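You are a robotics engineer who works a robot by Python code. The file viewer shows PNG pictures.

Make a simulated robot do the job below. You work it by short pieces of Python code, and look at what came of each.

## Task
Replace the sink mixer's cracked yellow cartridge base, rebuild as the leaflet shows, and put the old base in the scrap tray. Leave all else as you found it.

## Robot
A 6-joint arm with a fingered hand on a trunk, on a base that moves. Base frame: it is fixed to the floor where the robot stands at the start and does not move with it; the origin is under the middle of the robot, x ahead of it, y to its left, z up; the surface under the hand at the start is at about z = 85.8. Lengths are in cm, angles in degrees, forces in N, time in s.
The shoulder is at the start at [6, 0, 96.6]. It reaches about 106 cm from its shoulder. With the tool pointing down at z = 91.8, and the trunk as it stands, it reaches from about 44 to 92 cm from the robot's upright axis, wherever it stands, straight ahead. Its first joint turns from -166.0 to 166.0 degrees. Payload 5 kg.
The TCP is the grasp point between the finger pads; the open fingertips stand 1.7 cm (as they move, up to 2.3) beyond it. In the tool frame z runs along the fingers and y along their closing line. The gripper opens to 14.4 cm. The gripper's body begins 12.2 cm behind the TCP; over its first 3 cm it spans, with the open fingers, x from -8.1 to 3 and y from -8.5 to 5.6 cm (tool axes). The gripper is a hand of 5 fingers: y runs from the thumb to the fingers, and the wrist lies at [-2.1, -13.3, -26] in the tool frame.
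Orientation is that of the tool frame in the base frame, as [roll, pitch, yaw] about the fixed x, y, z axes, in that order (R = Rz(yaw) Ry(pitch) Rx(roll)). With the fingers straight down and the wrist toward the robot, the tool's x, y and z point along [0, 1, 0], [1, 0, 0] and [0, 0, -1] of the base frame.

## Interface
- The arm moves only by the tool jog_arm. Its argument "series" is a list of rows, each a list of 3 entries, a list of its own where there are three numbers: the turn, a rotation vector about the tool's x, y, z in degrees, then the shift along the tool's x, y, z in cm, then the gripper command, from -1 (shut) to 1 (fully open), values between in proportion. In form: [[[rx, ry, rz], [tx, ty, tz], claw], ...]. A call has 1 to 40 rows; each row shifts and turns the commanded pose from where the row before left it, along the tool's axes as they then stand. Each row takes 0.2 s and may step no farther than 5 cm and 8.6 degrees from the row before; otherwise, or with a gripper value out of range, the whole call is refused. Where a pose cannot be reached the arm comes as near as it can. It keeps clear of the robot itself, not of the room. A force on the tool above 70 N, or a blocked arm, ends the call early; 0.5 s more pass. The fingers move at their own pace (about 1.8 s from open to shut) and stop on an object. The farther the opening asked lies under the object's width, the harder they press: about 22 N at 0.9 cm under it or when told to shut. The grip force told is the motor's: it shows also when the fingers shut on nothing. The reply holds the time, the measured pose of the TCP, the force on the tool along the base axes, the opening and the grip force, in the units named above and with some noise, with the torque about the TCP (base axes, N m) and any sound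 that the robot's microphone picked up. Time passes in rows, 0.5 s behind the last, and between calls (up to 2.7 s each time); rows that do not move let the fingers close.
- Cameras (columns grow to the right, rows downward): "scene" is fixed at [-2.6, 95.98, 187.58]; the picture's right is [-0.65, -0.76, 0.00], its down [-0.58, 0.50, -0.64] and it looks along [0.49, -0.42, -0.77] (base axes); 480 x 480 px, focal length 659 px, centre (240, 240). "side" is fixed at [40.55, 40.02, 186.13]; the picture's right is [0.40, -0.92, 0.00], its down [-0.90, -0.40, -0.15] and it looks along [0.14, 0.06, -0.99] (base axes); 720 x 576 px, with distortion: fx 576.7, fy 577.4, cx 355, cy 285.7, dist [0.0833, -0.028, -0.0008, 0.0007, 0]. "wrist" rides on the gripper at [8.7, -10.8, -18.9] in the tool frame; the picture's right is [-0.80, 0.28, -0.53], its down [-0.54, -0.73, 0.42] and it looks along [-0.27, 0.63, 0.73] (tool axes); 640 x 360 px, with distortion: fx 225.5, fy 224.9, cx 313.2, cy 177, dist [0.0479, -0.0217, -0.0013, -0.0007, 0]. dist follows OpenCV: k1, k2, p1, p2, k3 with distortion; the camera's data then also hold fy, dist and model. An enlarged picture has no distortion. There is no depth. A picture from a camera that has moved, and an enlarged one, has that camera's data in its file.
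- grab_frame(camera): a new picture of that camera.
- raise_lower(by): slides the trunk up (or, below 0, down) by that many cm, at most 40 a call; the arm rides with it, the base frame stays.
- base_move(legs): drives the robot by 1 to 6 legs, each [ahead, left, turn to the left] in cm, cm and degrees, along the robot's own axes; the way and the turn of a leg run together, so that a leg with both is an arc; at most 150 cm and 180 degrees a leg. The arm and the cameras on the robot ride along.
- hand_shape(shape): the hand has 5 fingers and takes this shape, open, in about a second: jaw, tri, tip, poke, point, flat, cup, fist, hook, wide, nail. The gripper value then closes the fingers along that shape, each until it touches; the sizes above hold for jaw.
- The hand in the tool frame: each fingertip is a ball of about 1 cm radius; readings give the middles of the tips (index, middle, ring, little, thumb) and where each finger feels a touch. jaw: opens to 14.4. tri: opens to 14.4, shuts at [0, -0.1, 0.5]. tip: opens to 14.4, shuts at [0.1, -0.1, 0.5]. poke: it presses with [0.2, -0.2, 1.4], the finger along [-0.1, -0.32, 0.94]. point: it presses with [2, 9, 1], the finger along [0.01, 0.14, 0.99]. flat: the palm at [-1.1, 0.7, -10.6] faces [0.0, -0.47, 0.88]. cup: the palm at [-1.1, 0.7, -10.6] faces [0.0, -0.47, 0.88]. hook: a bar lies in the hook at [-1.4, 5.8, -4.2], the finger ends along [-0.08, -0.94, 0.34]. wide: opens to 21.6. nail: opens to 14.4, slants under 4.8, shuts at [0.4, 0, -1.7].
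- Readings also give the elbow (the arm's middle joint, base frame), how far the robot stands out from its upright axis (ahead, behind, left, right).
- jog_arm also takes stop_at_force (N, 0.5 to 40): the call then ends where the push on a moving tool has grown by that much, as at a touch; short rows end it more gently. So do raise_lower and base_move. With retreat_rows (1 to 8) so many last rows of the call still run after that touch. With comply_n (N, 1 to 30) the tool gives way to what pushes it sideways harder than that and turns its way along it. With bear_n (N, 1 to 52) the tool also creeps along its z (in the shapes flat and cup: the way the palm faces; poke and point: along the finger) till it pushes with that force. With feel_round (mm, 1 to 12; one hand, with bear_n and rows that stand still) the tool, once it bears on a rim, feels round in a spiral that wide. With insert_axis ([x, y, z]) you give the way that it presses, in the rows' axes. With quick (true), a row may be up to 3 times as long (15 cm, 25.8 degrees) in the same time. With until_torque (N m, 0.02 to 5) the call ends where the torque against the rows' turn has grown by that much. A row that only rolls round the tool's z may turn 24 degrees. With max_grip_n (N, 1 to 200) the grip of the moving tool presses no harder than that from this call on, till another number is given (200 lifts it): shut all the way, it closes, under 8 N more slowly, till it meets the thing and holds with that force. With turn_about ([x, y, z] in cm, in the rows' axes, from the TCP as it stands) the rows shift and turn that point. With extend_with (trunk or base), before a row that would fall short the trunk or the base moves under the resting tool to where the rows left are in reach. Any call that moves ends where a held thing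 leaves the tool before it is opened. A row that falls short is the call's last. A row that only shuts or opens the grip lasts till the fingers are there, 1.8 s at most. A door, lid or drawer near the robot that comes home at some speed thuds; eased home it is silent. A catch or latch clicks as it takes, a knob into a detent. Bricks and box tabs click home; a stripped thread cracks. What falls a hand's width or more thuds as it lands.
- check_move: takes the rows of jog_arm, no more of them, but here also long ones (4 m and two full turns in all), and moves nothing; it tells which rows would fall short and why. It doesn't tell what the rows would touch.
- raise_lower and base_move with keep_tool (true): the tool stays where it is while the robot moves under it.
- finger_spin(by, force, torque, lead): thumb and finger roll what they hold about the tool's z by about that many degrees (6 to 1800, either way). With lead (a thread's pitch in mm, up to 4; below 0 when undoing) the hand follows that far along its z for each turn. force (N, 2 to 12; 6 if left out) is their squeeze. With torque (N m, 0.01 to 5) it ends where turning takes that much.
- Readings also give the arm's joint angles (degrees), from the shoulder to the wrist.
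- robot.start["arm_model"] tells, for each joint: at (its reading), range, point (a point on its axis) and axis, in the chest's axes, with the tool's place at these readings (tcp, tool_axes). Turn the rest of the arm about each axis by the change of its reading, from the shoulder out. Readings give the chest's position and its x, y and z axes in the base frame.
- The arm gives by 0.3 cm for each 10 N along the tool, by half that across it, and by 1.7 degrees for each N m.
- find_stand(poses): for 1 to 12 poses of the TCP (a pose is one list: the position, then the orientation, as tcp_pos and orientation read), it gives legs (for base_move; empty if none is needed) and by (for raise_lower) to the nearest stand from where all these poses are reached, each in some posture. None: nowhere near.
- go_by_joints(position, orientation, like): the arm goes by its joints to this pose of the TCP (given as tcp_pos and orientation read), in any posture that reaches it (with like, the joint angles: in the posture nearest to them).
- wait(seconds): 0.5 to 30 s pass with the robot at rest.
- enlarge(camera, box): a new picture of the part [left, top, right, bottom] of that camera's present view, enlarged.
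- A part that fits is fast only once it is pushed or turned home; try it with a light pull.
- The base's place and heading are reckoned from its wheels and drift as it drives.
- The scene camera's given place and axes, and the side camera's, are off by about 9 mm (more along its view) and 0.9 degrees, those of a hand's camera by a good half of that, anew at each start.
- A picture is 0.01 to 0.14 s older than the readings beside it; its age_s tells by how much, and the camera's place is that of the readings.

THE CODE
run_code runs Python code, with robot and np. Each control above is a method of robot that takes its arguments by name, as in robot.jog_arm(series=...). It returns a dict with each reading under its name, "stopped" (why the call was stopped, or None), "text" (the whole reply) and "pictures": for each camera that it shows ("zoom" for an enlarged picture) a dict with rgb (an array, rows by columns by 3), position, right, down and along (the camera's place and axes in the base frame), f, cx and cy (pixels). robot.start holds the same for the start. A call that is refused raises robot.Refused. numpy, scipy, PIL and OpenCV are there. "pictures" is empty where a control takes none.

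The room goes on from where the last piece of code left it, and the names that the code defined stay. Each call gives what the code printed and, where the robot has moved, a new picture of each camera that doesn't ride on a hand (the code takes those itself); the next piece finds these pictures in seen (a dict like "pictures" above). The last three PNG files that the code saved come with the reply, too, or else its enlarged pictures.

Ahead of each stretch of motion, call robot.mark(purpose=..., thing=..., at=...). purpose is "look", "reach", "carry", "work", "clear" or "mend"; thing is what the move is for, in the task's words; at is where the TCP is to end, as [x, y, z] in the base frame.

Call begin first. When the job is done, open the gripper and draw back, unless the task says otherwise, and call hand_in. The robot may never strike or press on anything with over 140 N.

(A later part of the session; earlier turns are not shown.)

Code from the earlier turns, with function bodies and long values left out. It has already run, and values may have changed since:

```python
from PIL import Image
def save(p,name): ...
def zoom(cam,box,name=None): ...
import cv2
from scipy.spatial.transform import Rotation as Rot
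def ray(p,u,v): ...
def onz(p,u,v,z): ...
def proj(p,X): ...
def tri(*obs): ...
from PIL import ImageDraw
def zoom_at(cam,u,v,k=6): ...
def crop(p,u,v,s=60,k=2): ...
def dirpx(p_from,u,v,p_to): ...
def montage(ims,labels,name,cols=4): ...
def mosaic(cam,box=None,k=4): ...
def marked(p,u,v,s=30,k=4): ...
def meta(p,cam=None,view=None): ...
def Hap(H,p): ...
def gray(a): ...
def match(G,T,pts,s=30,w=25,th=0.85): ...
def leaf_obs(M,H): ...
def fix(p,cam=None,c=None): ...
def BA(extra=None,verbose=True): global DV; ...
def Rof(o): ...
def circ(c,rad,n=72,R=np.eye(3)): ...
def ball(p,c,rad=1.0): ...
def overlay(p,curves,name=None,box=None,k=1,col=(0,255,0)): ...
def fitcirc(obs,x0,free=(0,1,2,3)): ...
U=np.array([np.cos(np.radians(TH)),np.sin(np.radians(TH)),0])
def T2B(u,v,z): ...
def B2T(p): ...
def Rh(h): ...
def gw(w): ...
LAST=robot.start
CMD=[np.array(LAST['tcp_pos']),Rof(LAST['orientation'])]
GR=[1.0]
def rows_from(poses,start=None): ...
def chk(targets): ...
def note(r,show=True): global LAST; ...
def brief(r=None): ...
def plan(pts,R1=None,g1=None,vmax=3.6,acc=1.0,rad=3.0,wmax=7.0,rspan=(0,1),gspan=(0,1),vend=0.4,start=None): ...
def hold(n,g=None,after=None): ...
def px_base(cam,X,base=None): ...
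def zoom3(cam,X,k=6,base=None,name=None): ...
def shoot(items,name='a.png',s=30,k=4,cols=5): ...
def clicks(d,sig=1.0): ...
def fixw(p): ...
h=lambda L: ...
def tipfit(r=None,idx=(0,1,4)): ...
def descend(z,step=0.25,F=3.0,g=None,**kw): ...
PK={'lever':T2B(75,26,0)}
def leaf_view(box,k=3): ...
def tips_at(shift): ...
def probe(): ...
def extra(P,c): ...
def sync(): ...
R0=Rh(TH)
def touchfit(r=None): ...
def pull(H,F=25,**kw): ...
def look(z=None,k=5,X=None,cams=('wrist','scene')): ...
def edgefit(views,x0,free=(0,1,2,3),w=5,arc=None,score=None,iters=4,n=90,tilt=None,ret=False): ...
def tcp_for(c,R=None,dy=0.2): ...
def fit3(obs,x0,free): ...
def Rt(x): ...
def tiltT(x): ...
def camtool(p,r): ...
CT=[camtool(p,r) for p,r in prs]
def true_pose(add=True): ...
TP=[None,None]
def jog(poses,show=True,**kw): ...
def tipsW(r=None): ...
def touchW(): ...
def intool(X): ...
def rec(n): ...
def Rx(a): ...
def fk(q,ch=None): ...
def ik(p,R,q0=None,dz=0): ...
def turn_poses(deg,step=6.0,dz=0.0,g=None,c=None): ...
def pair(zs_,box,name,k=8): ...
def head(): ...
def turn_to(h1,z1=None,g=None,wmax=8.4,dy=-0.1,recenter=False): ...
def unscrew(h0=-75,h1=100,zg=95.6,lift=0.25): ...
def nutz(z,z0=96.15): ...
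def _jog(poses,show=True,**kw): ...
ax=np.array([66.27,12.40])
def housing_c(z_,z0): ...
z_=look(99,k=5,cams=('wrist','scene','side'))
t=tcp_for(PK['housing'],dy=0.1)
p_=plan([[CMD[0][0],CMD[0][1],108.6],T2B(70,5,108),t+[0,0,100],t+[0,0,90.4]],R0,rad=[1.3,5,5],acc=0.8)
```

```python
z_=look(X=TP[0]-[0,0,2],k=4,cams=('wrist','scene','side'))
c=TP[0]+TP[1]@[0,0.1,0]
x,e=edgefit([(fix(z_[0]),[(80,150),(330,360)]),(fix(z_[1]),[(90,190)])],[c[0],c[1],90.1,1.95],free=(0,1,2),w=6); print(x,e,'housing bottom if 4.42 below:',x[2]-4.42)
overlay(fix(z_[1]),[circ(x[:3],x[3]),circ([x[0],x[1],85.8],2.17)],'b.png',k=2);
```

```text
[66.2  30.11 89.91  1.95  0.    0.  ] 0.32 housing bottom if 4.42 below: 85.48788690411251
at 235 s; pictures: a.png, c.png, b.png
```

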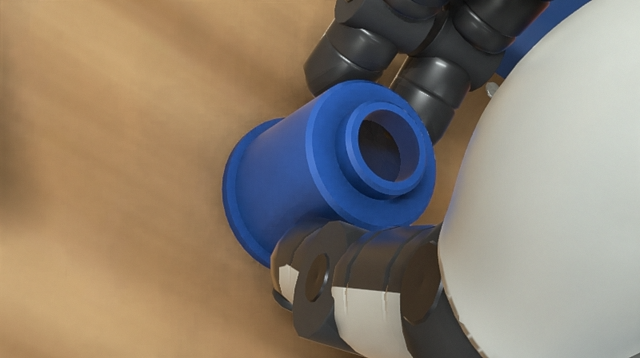

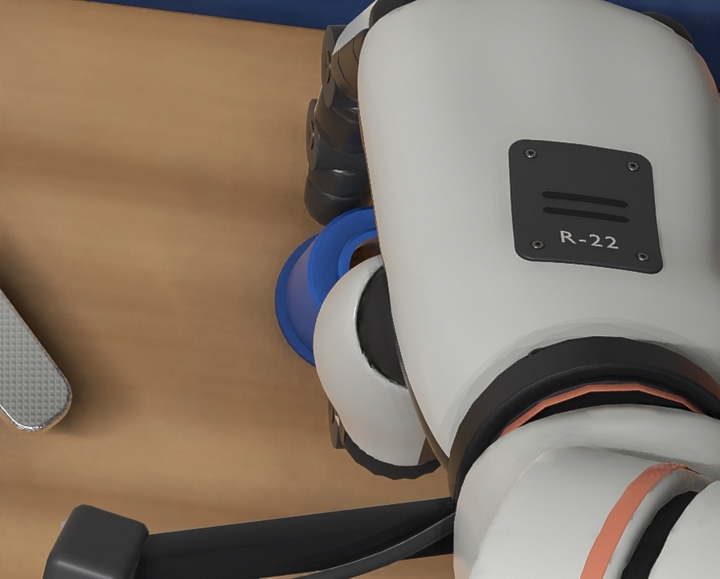

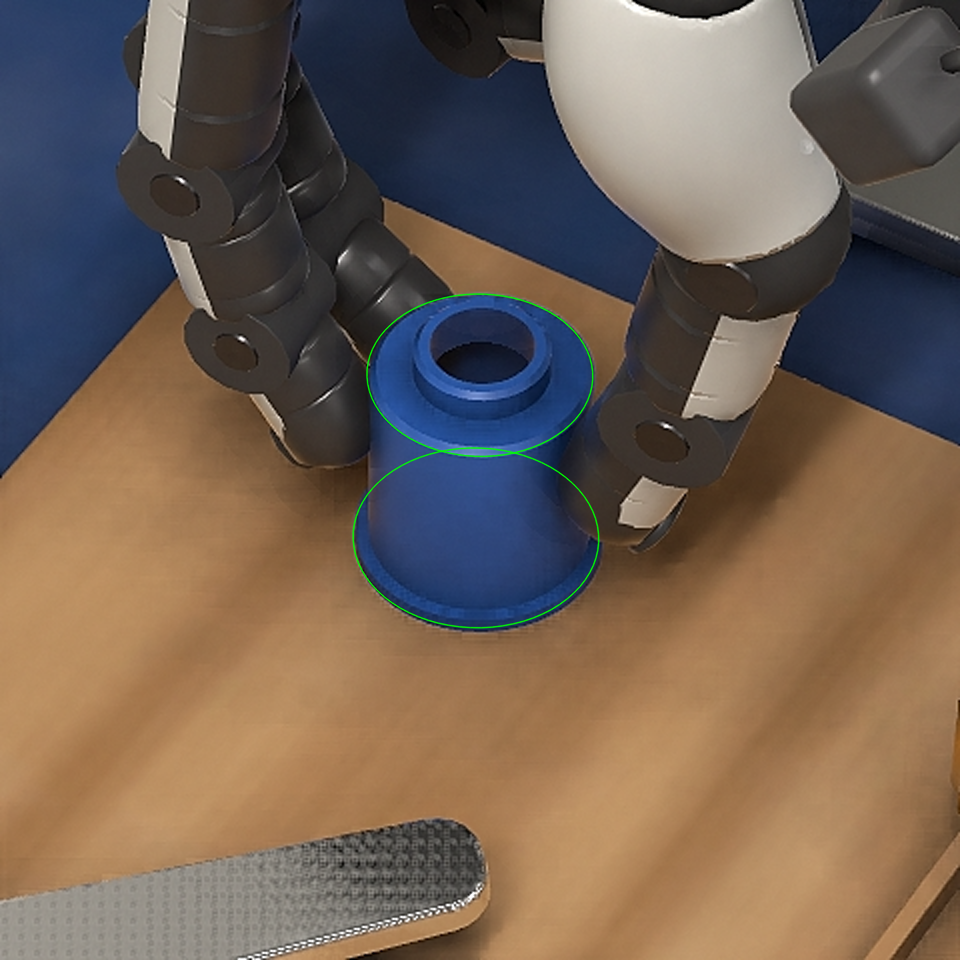

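```python
robot.mark(purpose='clear',thing='blue housing',at=(CMD[0]+[0,0,5]).tolist())
jog(hold(1,gw(5.6)),show=False)
t=np.array([*ax,102.15])
robot.mark(purpose='reach',thing='stem',at=t.tolist())
jog(plan([CMD[0]+[0,0,11],T2B(69,3,106.5),[t[0],t[1],106.2]],R0,gw(7),rad=[5,4],gspan=(0.3,0.9)))
brief(note(robot.hand_shape(shape='tip'),False)); GR[0]=1.0
z7=look(98,k=5,cams=('wrist','scene','side'))
```

```text
t 239.2 tcp [66.25, 12.47, 106.17] ori [-179.9, 0.1, 106.5] F [0.5, 0.2, 0.9] M [0.04, 0.0, 0.01] w 6.84 gf 0.0 stop None
    fingertips: [[1.2, 4.43, 0.67], [-1.2, 4.43, 0.63], [-3.51, -1.04, -7.79], [-5.07, -1.26, -8.74], [0.02, -4.53, 0.43]]
    joint angles: [-7.7, 5.3, 0.0, 89.0, -8.3, 57.6, -27.1]
    joints allow a turn about the tool's z of: [110.0, -90.0]
    cmd [ 66.28  12.4  106.21] true [ 66.2   12.48 106.28] dT [-0.06  0.1   0.08] drot [ 0.1   0.02 -0.05]
t 240.1 tcp [66.25, 12.49, 106.17] ori [-179.8, 0.0, 106.5] F [-0.9, 0.0, 0.0] M [-0.01, 0.01, 0.04] w 13.9 gf 0.1 stop None
    fingertips: [[0.11, 7.73, 0.52], [-1.29, -0.46, -6.01], [-3.51, -1.04, -7.79], [-5.07, -1.26, -8.74], [-0.05, -8.18, 0.38]]
    joint angles: [-7.8, 5.3, 0.0, 88.9, -8.6, 57.6, -26.8]
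at 240 s; pictures: scene, side, a.png, b.png, c.png
```

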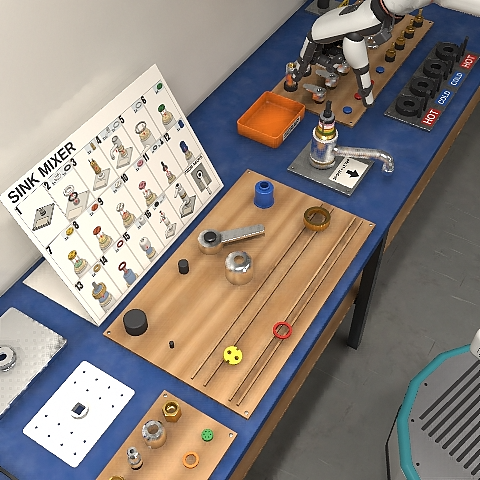

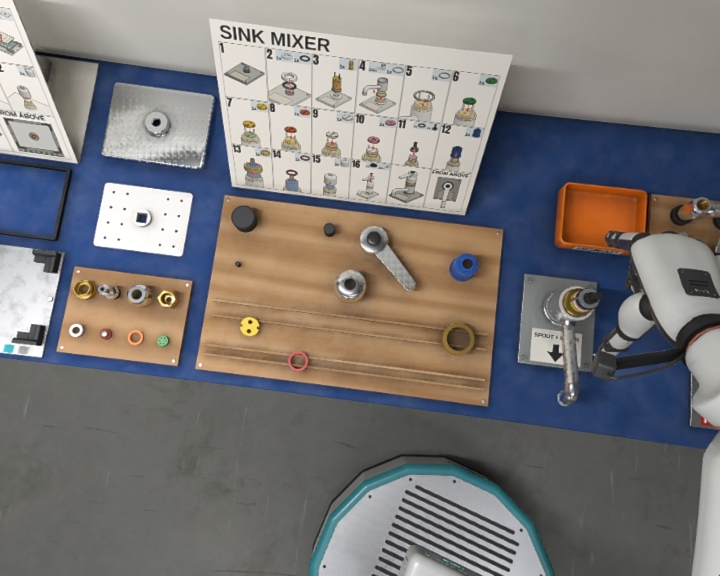

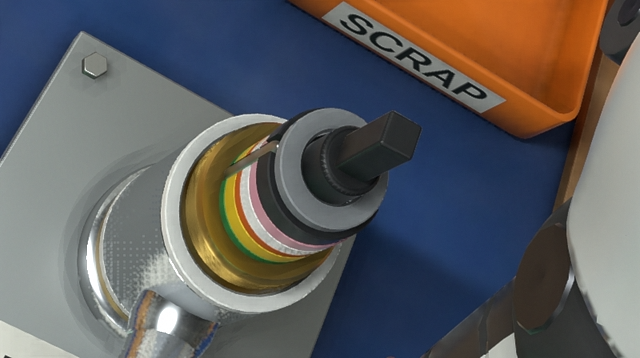

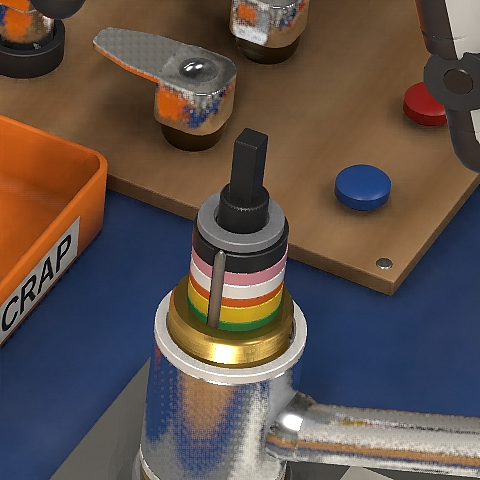

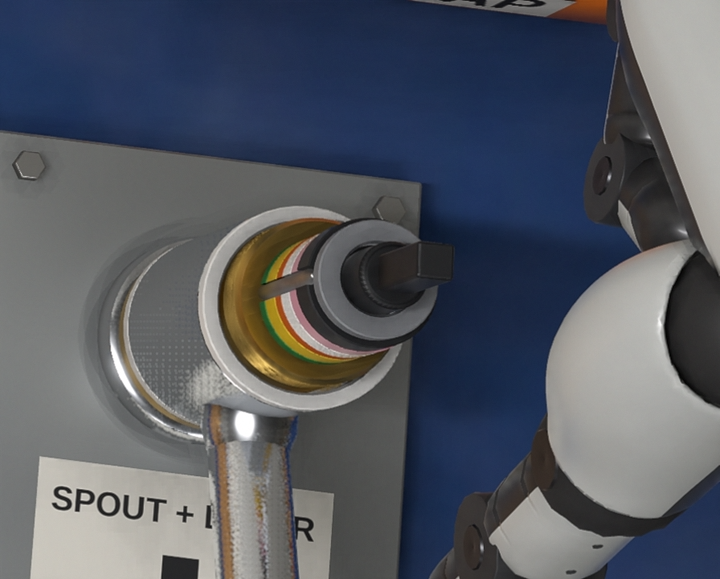

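```python
def unwrap(p,r=1.65,zr=(95,99.2),ar=(60,200),k=150,c=None):
    c=ax if c is None else c
    a=np.radians(np.linspace(*ar,420)); zz=np.linspace(zr[1],zr[0],int((zr[1]-zr[0])*k))
    A_,Z_=np.meshgrid(a,zz); X=np.stack([c[0]+r*np.cos(A_),c[1]+r*np.sin(A_),Z_],-1)
    uv=proj(p,X.reshape(-1,3)).reshape(*A_.shape,2).astype(np.float32)
    im=Image.fromarray(cv2.remap(p['rgb'],uv[...,0],uv[...,1],cv2.INTER_CUBIC)); d=ImageDraw.Draw(im)
    for z in np.arange(np.ceil(zr[0]*5)/5,zr[1],0.2):
        y=(zr[1]-z)*k; d.line([200,y,215,y],fill=(0,255,255)); d.text((218,y-5),f'{z:.1f}',fill=(0,255,255))
    for t in range(ar[0],ar[1],20): d.text(((t-ar[0])/(ar[1]-ar[0])*420,0),str(t),fill=(255,0,255))
    return im
P7=[fix(z) for z in z7]
montage([unwrap(p) for p in P7],['','',''],'a.png',cols=3)
print('pin tip',tri((P7[0],274,146),(P7[1],220,252),(P7[2],312,277)))
print('pin foot',tri((P7[0],226,173),(P7[1],212,323),(P7[2],264,292)))
print('stem top',tri((P7[0],403,136),(P7[1],252,137),(P7[2],435,261)))
Image.fromarray(z7[1]['rgb']).crop((170,180,310,360)).resize((840,1080),Image.BICUBIC).save('b.png')
Image.fromarray(z7[0]['rgb']).crop((200,90,430,290)).resize((1150,1000),Image.BICUBIC).save('c.png')
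```

```text
pin tip (array([65.78, 13.9 , 98.69]), [0.05, 0.03, 0.05])
pin foot (array([65.79, 13.94, 95.51]), [0.05, 0.01, 0.05])
stem top (array([ 66.22,  12.45, 102.63]), [0.02, 0.01, 0.02])
at 240 s; pictures: a.png, b.png, c.png
```

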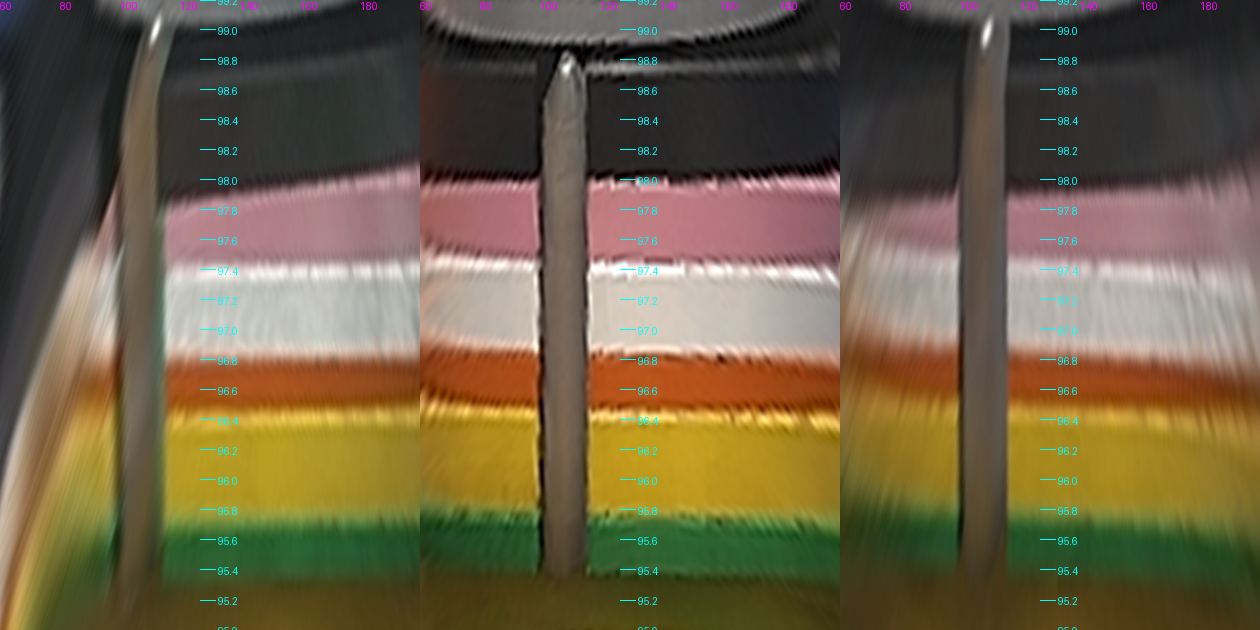

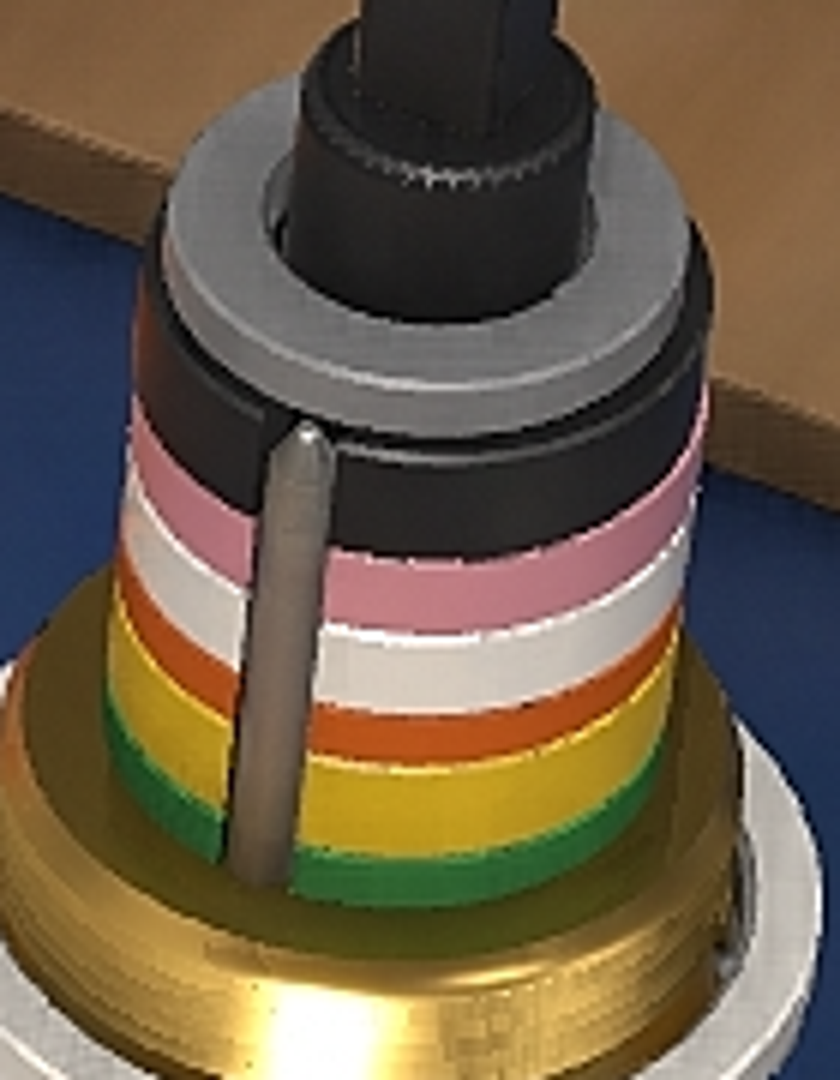

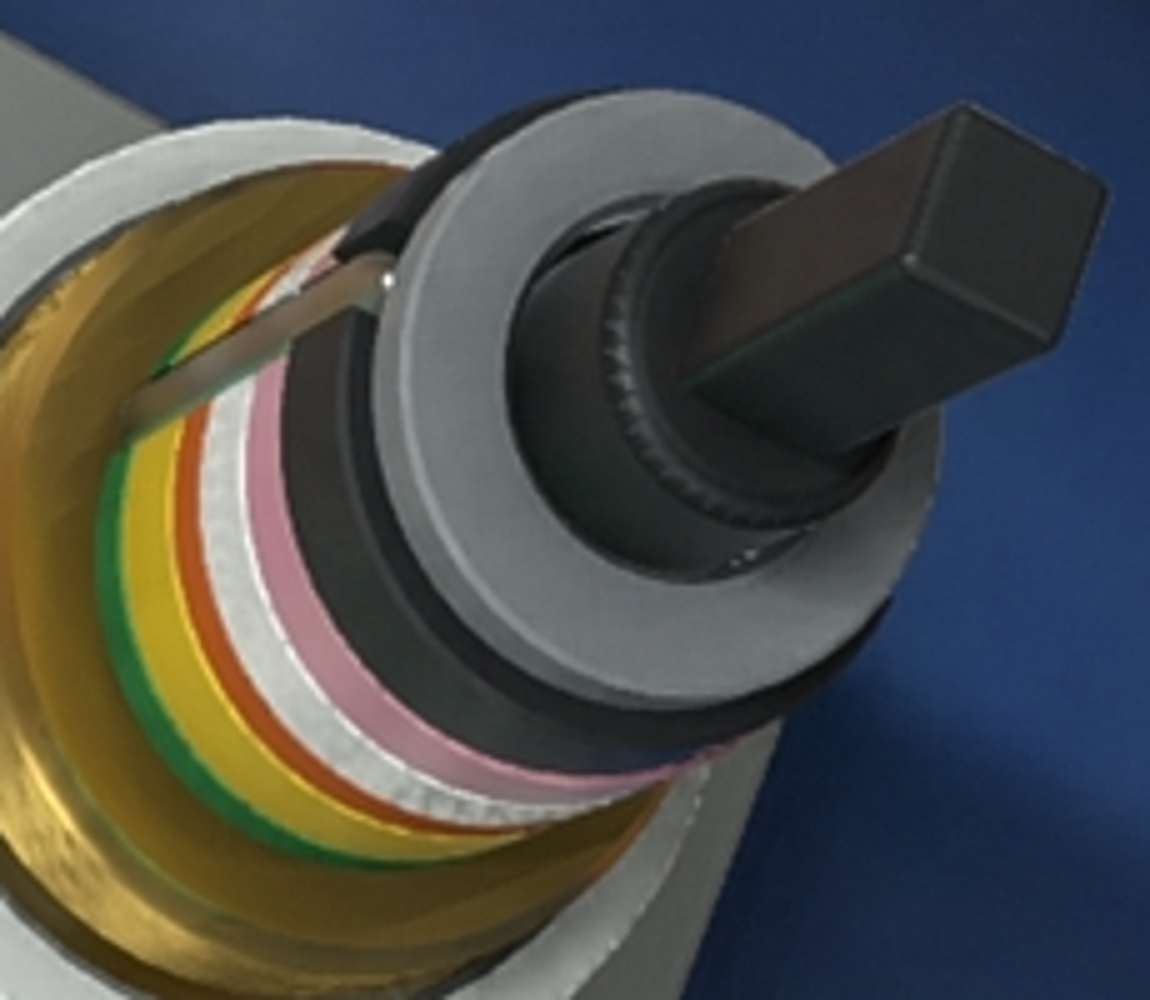

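```python
t=np.array([66.30,12.46,102.15])
jog(plan([t],R0,gw(2.8),vmax=0.6,acc=0.5,vend=0.3,gspan=(0,.95)))
jog(hold(3,-1),max_grip_n=9); print(touchW()); rec('stem_pick')
z_=look(100.5,k=6,cams=('wrist','scene','side'))
```

```text
command moved by [-0.04  0.03  0.09] 0.01
t 242.2 tcp [66.2, 12.42, 102.27] ori [-179.8, 0.0, 106.5] F [-0.3, 0.8, -0.1] M [-0.01, -0.02, -0.02] w 3.53 gf 0.1 stop None
    fingertips: [[0.09, 2.48, 0.63], [-1.18, -0.48, -6.74], [-3.47, -1.06, -7.87], [-5.07, -1.26, -8.74], [0.0, -3.09, 0.41]]
    joint angles: [-7.8, 5.6, 0.0, 94.0, -6.0, 51.2, -25.9]
    joints allow a turn about the tool's z of: [120.0, -100.0]
    cmd [ 66.25  12.48 102.24] true [ 66.3   12.55 102.26] dT [0.07 0.06 0.02] drot [-0.08  0.09 -0.06]
    command moved by [ 0.    0.02 -0.07] 0.0
t 244.4 tcp [66.37, 12.61, 102.19] ori [-179.8, 0.0, 106.5] F [0.5, -0.2, -0.2] M [-0.01, 0.0, -0.02] w 0.36 gf 8.6 stop None
    mean force: [0.54, 0.37, 0.57]
    fingertips: [[0.2, 1.06, 0.52], [-1.22, -0.59, -7.94], [-3.55, -0.97, -8.9], [-5.2, -0.99, -9.68], [0.02, -1.46, 0.43]]
    touch: [[0.24, 0.29, 0.76], -, -, -, [0.01, -0.6, 0.35]]
    joint angles: [-7.8, 5.7, 0.0, 94.1, -6.0, 51.1, -25.9]
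    joints allow a turn about the tool's z of: [120.0, -100.0]
    cmd [ 66.25  12.49 102.17] true [ 66.37  12.47 102.25] dT [ 0.11 -0.06  0.08] drot [-0.11  0.06 -0.05]
[array([ 66.58,  12.78, 101.49]), None, None, None, array([ 65.8 ,  12.31, 101.9 ])]
at 244 s; pictures: scene, side, a.png, b.png, c.png
```

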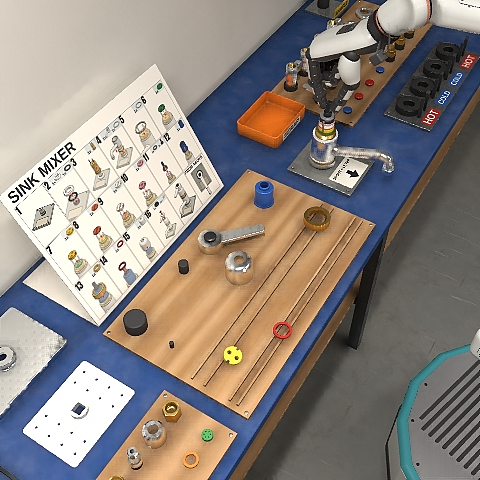

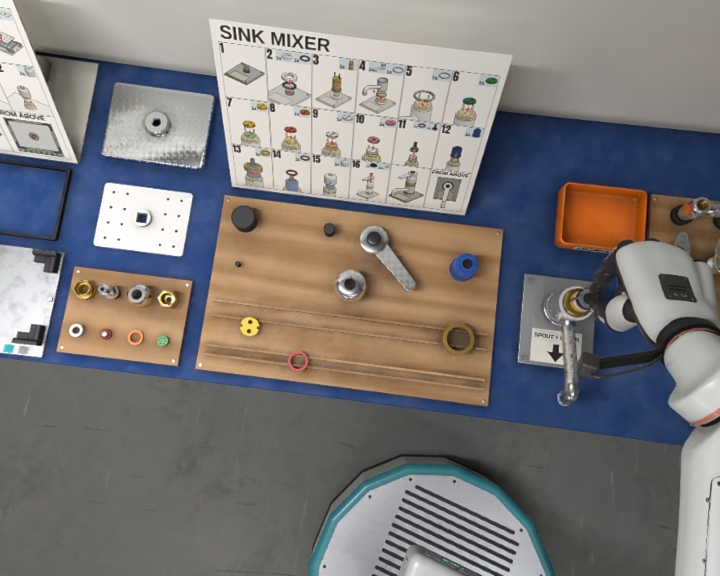

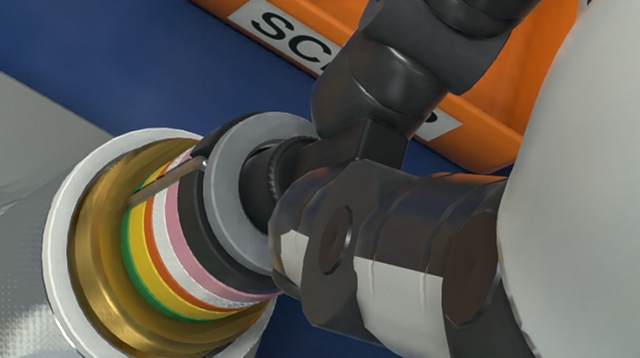

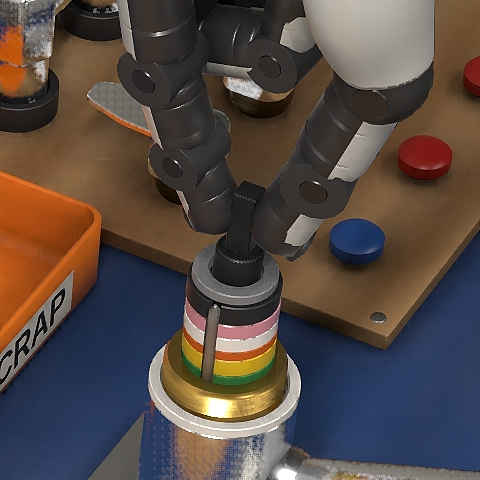

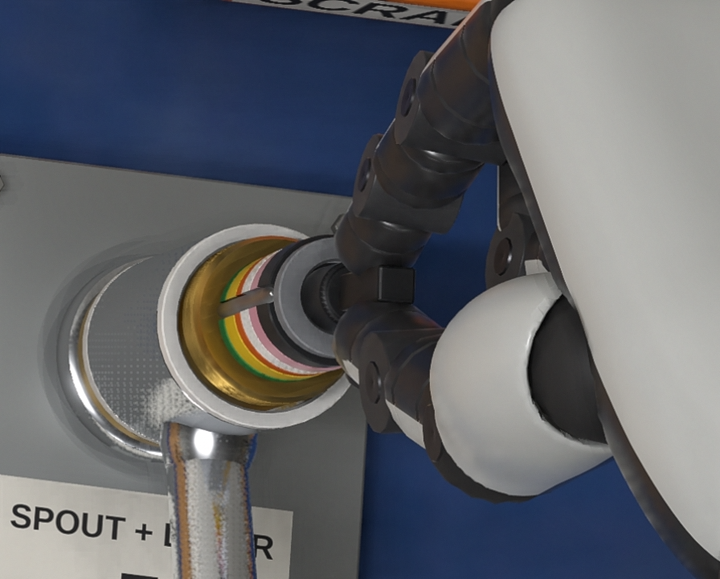

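```python
robot.mark(purpose='carry',thing='stem',at=(CMD[0]+[0,0,2.3]).tolist())
pull(2.3,F=6)
z8=look(100.0,k=6,cams=('wrist','scene','side'))
```

```text
t 246.2 tcp [66.43, 12.59, 104.63] ori [-179.8, 0.0, 106.5] F [-1.0, -0.8, 0.8] M [-0.01, 0.02, 0.0] w 0.36 gf 9.4 stop None
    fingertips: [[0.2, 1.06, 0.52], [-1.15, -0.4, -8.26], [-3.58, -0.75, -9.29], [-5.32, -0.8, -10.11], [0.02, -1.46, 0.43]]
    touch: [[0.1, 0.31, 0.58], -, -, -, [0.05, -0.59, 0.45]]
    joint angles: [-7.9, 5.6, 0.0, 90.8, -7.6, 55.0, -26.4]
    joints allow a turn about the tool's z of: [120.0, -100.0]
    cmd [ 66.25  12.49 104.47] true [ 66.45  12.54 104.64] dT [ 0.2  -0.01  0.18] drot [-0.16 -0.02 -0.05]
at 246 s; pictures: scene, side, a.png, b.png, c.png
```

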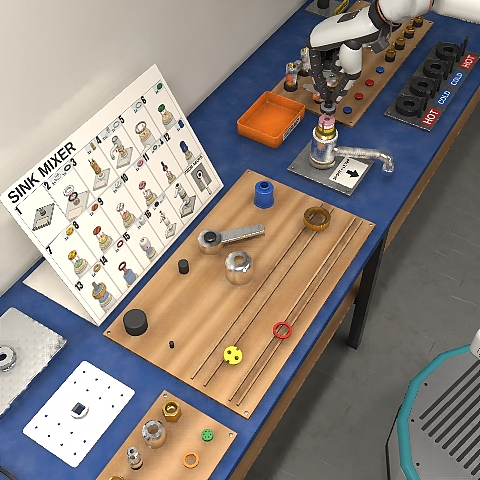

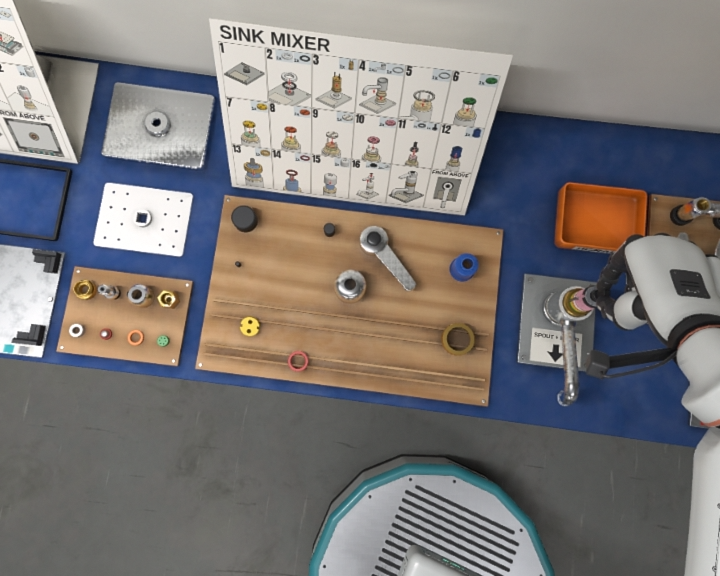

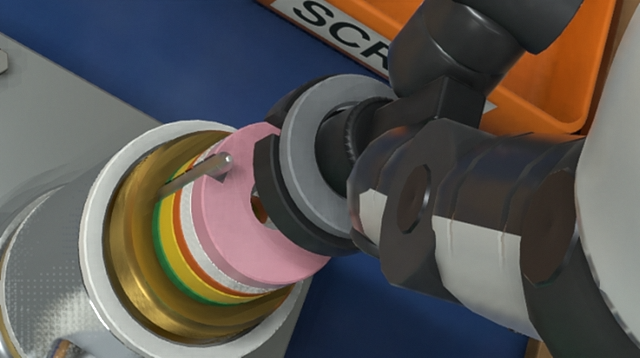

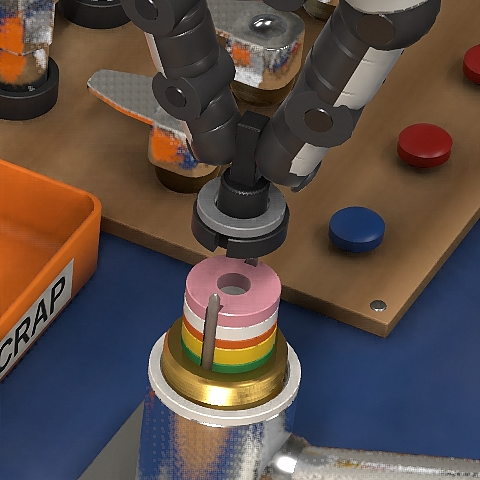

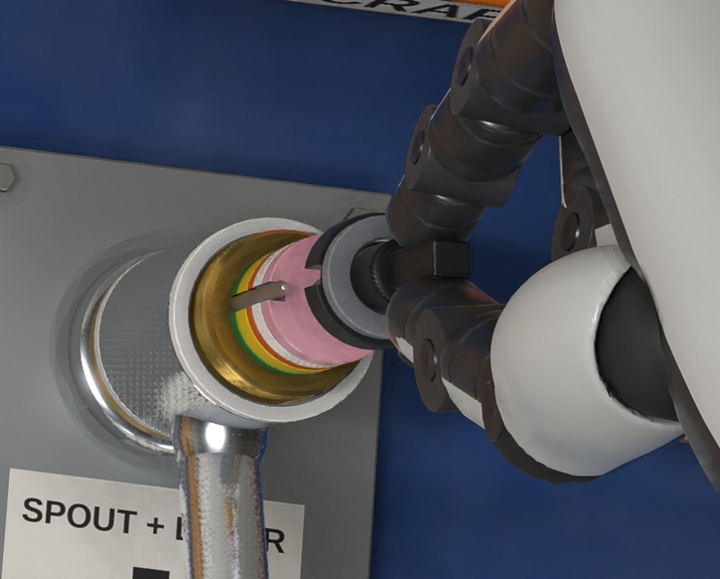

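```python
PK['stem']=T2B(63.8,23,0); t=tcp_for(PK['stem'],dy=-0.15)
robot.mark(purpose='carry',thing='stem',at=[t[0],t[1],90.0])
p_=plan([T2B(66,3,105.2),T2B(64,19,101),t+[0,0,96],t+[0,0,90.8]],R0,rad=[5,5,4],acc=0.7,vmax=3.0)
jog(p_)
descend(89.4,step=0.15,F=2.5); rec('stem_place')
z_=look(X=TP[0]-[0,0,2.5],k=5,cams=('wrist',))
zs8=zoom3('side',[*ax,98],name='b.png'); zc8=zoom3('scene',[*ax,98],name='c.png')
```

```text
t 249.9 tcp [54.69, 40.42, 90.8] ori [-179.9, -0.3, 107.0] F [0.5, -0.4, -0.5] M [0.05, -0.05, -0.01] w 0.47 gf 9.1 stop None
    fingertips: [[0.2, 1.06, 0.52], [-1.29, -0.23, -8.35], [-3.49, -0.55, -9.28], [-5.32, -0.8, -10.11], [0.07, -1.59, 0.46]]
    touch: [[0.21, 0.23, 0.69], -, -, -, [0.12, -0.73, 0.38]]
    joint angles: [-43.2, 12.0, 0.0, 102.5, -37.9, 40.1, 34.6]
    joints allow a turn about the tool's z of: [110.0, -20.0]
    cmd [54.71 40.31 90.79] true [54.7  40.44 90.69] dT [ 0.03  0.12 -0.1 ] drot [0.24 0.12 0.24]
    command moved by [ 0.   -0.04  0.55] 0.01
t 252.1 tcp [54.66, 40.32, 89.83] ori [-179.9, -0.2, 106.4] F [0.6, -0.7, 1.2] M [-0.02, 0.01, 0.01] w 0.24 gf 9.1 stop stopped in row 8: the force on the tool changed by as much as was asked; the commanded pose now lies on the row's line, as far along as the tool got
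    fingertips: [[0.2, 1.06, 0.52], [-1.17, -0.32, -8.39], [-3.49, -0.55, -9.28], [-5.32, -0.8, -10.11], [0.06, -1.53, 0.39]]
    touch: [[0.26, 0.31, 0.56], -, -, -, [0.1, -0.62, 0.32]]
    joint angles: [-43.3, 12.4, 0.0, 103.2, -38.9, 39.2, 36.6]
    joints allow a turn about the tool's z of: [110.0, -10.0]
    stopped in row 8: the force on the tool changed by as much as was asked; the commanded pose now lies on the row's line, as far along as the tool got
    cmd [54.72 40.28 89.95] true [54.81 40.39 89.97] dT [0.12 0.08 0.02] drot [ 0.13  0.05 -0.18]
at 252 s; pictures: scene, side, a.png, b.png, c.png
```

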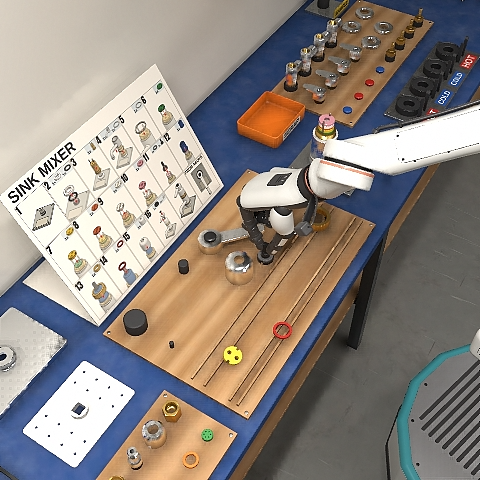

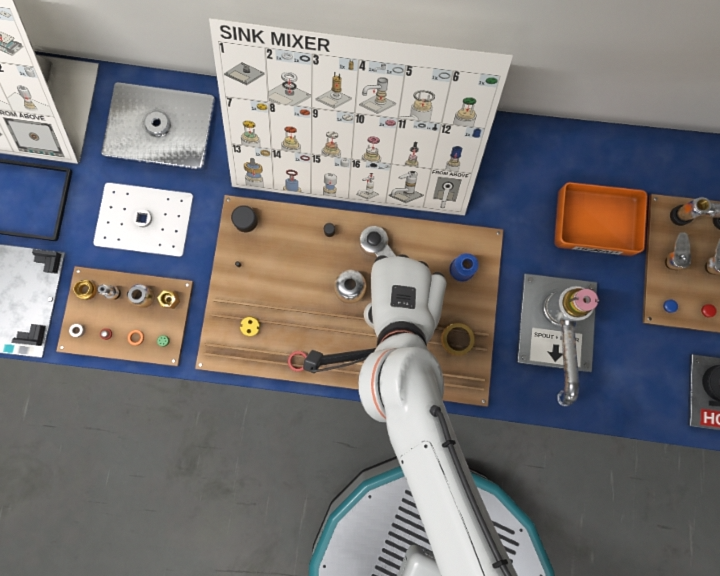

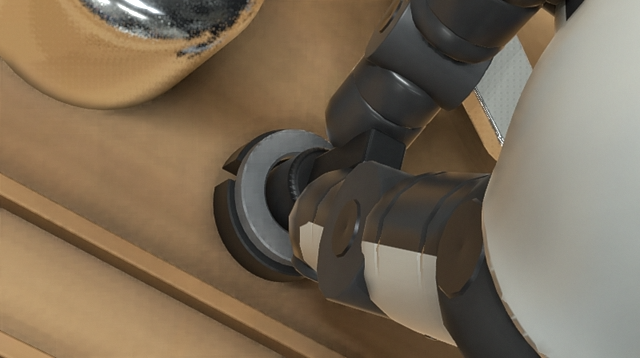

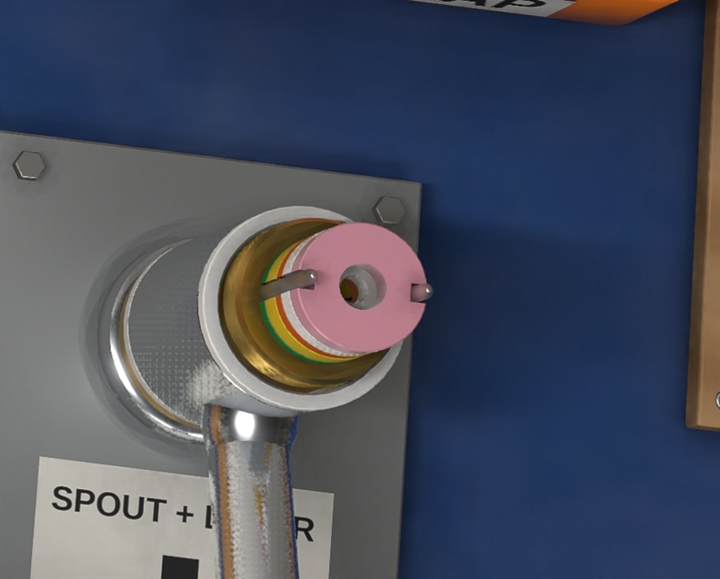

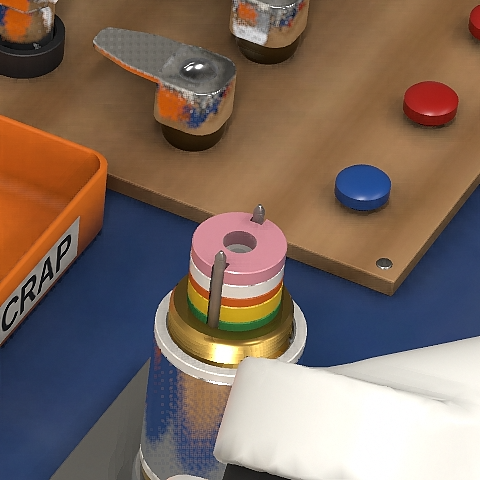

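```python
ps8,pc8=fix(zs8),fix(zc8)
pinL,e1=tri((ps8,313,276),(pc8,220,252)); pinR,e2=tri((ps8,427,291),(pc8,260,206))
print(pinL,e1,pinR,e2,'mid',(pinL+pinR)/2,'sep',np.linalg.norm(pinL-pinR),'angle',np.degrees(np.arctan2(*(pinL-pinR)[1::-1])))
xp,e=edgefit([(ps8,[(-60,30),(150,275)]),(pc8,[(-60,60)])],[*ax,97.97,1.65],free=(0,1,2,3),w=4); print('pink',xp,e)
print('hole',edgefit([ps8,pc8],[*ax,98.0,0.58],free=(0,1,2,3),w=4))
_tp=true_pose
def true_pose(add=True):
    p,R=_tp(add); p2,R2=np.array(LAST['tcp_pos']),Rof(LAST['orientation'])
    return (p+p2)/2,Rot.from_matrix([R,R2]).mean().as_matrix()
def settle(t,R=None,tol=0.07,g=None,n=2):
    """small correcting steps until the measured TCP is at t"""
    for i in range(n):
        e=np.array(t)-TP[0]
        if np.abs(e).max()<=tol: break
        jog([(CMD[0]+e,CMD[1] if R is None else R,GR[0] if g is None else g)],show=False); print('   settle',B2T(e),'->',B2T(np.array(t)-TP[0]))
def goto_mixer(t,w,zup=102.0,thing=''):
    robot.mark(purpose='reach',thing=thing,at=list(map(float,t)))
    a=B2T(CMD[0])
    jog(plan([[CMD[0][0],CMD[0][1],max(CMD[0][2]+7,96)],T2B(a[0]+0.7*(67-a[0]),2,zup+0.5),[t[0],t[1],zup+0.5],t],R0,gw(w),rad=[5,4,2.5],gspan=(0.2,0.7),acc=0.8,vend=0.3))
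robot.mark(purpose='clear',thing='stem',at=(CMD[0]+[0,0,5]).tolist())
jog([(CMD[0],CMD[1],gw(w)) for w in (1.2,2.0,2.8)],show=False)
t=np.array([*xp[:2],98.5])+0.15*U
goto_mixer(t,4.8,thing='pink disc')
print(B2T(t-TP[0]))
z_=look(98,k=6,cams=('wrist','scene'))
```

```text
[65.87 13.82 98.59] [0.02, 0.02] [66.64 11.06 98.62] [0.0, 0.0] mid [66.25 12.44 98.61] sep 2.860665062871004 angle 105.77725245603429
pink [66.27 12.41 97.97  1.65  0.    0.  ] 0.22
hole (array([66.28, 12.4 , 98.01,  0.59,  0.  ,  0.  ]), 0.2)
t 257.7 tcp [66.27, 12.68, 98.59] ori [179.9, -0.2, 106.5] F [0.7, 0.7, 0.3] M [-0.03, 0.01, 0.01] w 4.86 gf 0.2 stop None
    fingertips: [[0.08, 3.42, 0.51], [-1.37, -0.6, -6.72], [-3.51, -0.99, -7.92], [-5.27, -1.02, -8.83], [0.02, -3.53, 0.43]]
    joint angles: [-7.9, 6.2, 0.0, 98.5, -3.2, 45.1, -25.2]
    joints allow a turn about the tool's z of: [130.0, -100.0]
    cmd [66.41 12.46 98.49] true [66.33 12.64 98.62] dT [-0.02  0.19  0.12] drot [ 0.14 -0.1  -0.12]
[ 0.02 -0.21 -0.12]
at 258 s; pictures: scene, side, a.png, b.png
```

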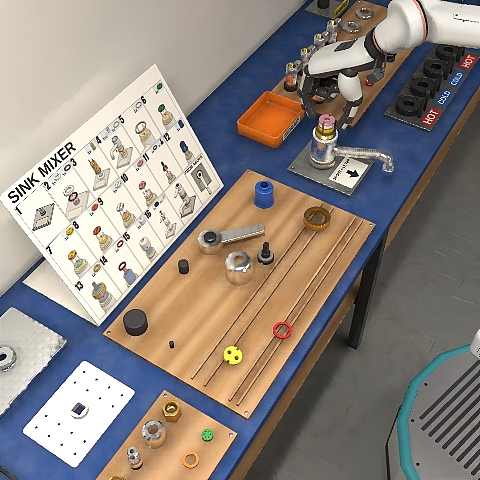

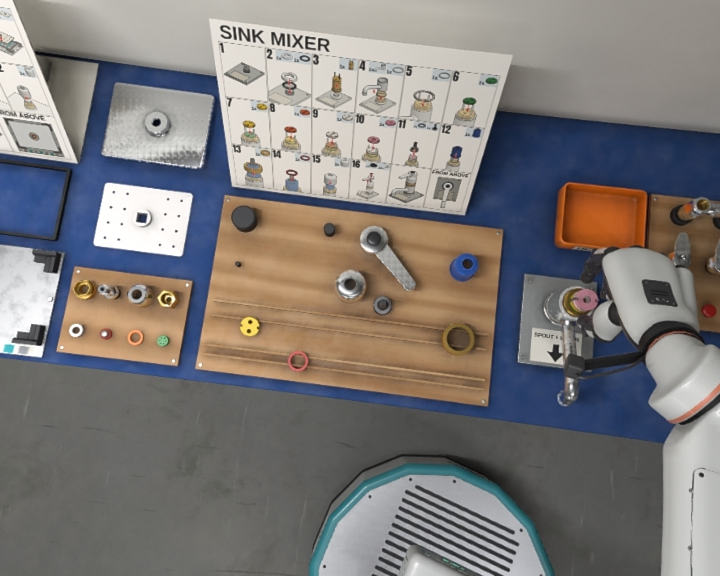

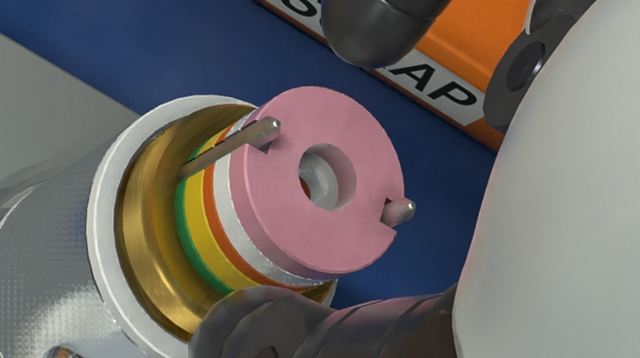

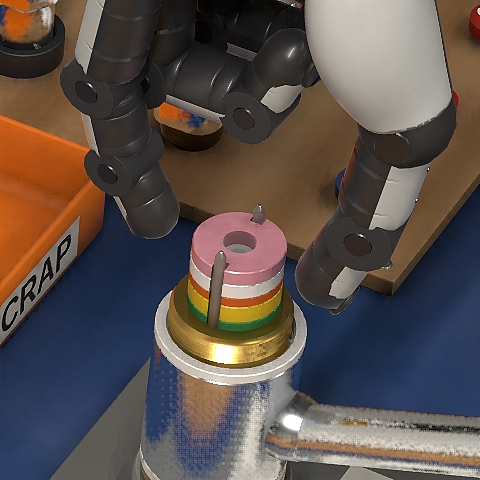

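```python
def camfix(z):
    """wrist picture re-posed at the best estimate TP of the tool"""
    a=np.mean([c[0] for c in CT],0); B=Rot.from_matrix([c[1] for c in CT]).mean().as_matrix()
    q=dict(z); q['position']=TP[0]+TP[1]@a; q['right'],q['down'],q['along']=(TP[1]@B).T
    return fix(q,'wrist')
def disc_tool(zw,c,r=1.65,arcs=[(-60,80),(225,275)],w=10,score=None):
    """centre of a disc known at c, in the tool frame, put on the hand camera's ray"""
    p=camfix(zw); x,e=edgefit([(p,arcs)],[*c,r],free=(0,1),w=w,score=score,iters=5)
    d=x[:3]-p['position']; d/=np.linalg.norm(d); X=p['position']+d*((np.array(c)-p['position'])@d)
    return intool(X),e,x
ct,e,x=disc_tool(z_[0],[*xp[:2],98.0]); print(ct,e,intool([*xp[:2],98.0]))
overlay(camfix(z_[0]),[circ(x[:3],x[3])],'c.png',k=2)
want=np.array([0.08,-0.15,0.5])
d=TP[1]@(ct-want); print('move',B2T(d))
jog([(CMD[0]+d,R0,gw(4.2))]*2,show=False)
z_=look(98,k=6,cams=('wrist',)); ct,e,x=disc_tool(z_[0],[*xp[:2],98.0]); print(ct,e,intool([*xp[:2],98.0]))
```

```text
[-0.22 -0.08  0.59] 0.16 [-0.21 -0.13  0.61]
move [ 0.07 -0.3  -0.09]
[ 0.14 -0.13  0.51] 0.26 [ 0.16 -0.13  0.52]
at 258 s; pictures: scene, side, c.png, a.png
```

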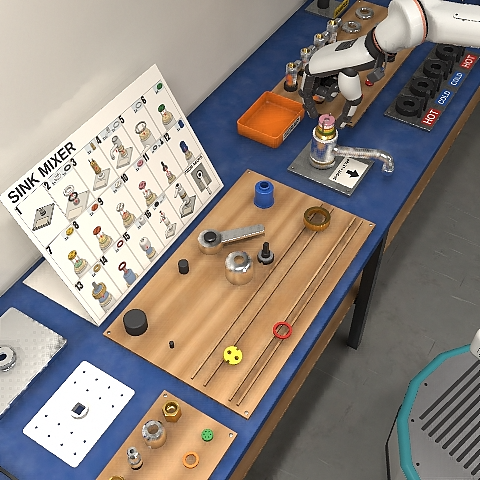

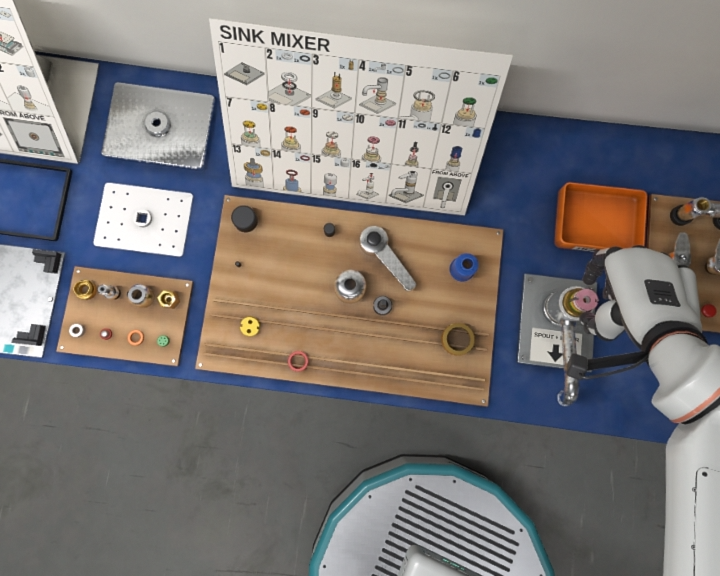

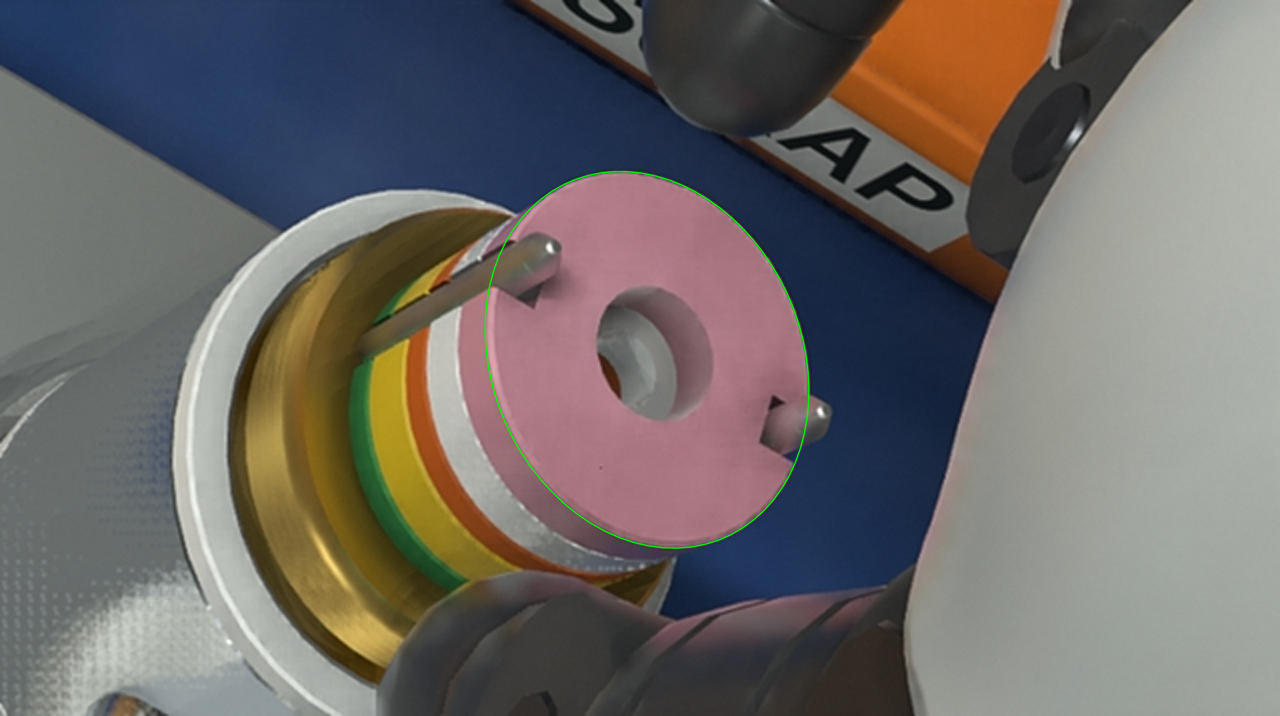

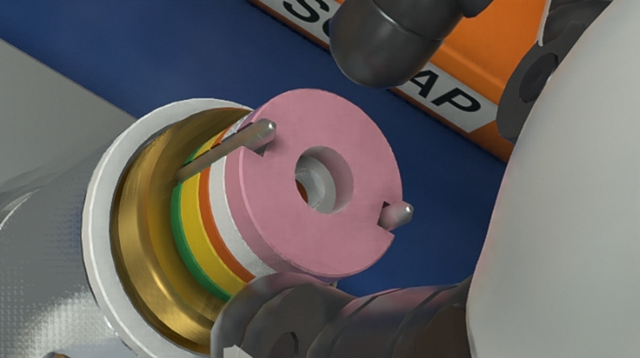

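```python
jog(hold(3,-1),max_grip_n=5); print(touchW()); rec('pink_pick')
z9=look(98,k=6,cams=('wrist','scene','side'))
def lift(H,F=4,step=0.3):
    ds=[0.12,0.3]
    while ds[-1]<H-1e-6: ds.append(min(H,ds[-1]+step))
    return jog([(CMD[0]+[0,0,d],CMD[1],GR[0]) for d in ds],stop_at_force=F)
robot.mark(purpose='carry',thing='pink disc',at=(CMD[0]+[0,0,2.4]).tolist())
lift(2.2)
z10=look(99,k=6,cams=('wrist','scene','side'))
```

```text
t 260.2 tcp [66.46, 12.24, 98.45] ori [179.9, -0.2, 106.5] F [-0.5, 0.1, 0.0] M [0.01, -0.01, 0.02] w 3.0 gf 3.4 stop None
    mean force: [-0.13, -0.07, 0.17]
    fingertips: [[-0.13, 2.32, 0.57], [-1.26, -0.52, -7.4], [-3.49, -0.93, -8.47], [-5.21, -1.02, -9.32], [-0.04, -2.73, 0.46]]
    touch: [[0.17, 1.49, 0.65], -, -, -, [0.09, -1.86, 0.41]]
    joint angles: [-7.5, 6.5, 0.0, 98.4, -2.8, 45.0, -25.9]
    joints allow a turn about the tool's z of: [130.0, -100.0]
    cmd [66.57 12.21 98.4 ] true [66.44 12.27 98.53] dT [-0.1   0.1   0.13] drot [ 0.15 -0.1  -0.04]
[array([67.82, 12.86, 97.88]), None, None, None, array([64.63, 11.83, 98.11])]
t 262.5 tcp [66.51, 12.23, 100.67] ori [179.9, -0.2, 106.5] F [-0.8, 0.7, -0.4] M [-0.02, -0.03, 0.03] w 2.7 gf 5.1 stop None
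    fingertips: [[-0.13, 2.32, 0.57], [-1.26, -0.42, -8.06], [-3.61, -0.68, -8.97], [-5.24, -0.82, -9.85], [-0.04, -2.73, 0.46]]
    touch: [[0.09, 1.49, 0.57], -, -, -, [0.09, -1.81, 0.41]]
    joint angles: [-7.4, 6.1, 0.0, 95.7, -4.3, 48.5, -26.3]
    joints allow a turn about the tool's z of: [120.0, -100.0]
    cmd [ 66.57  12.22 100.6 ] true [ 66.55  12.21 100.72] dT [-0.01 -0.01  0.12] drot [ 0.16 -0.09 -0.13]
at 262 s; pictures: scene, side, a.png, b.png, c.png
```

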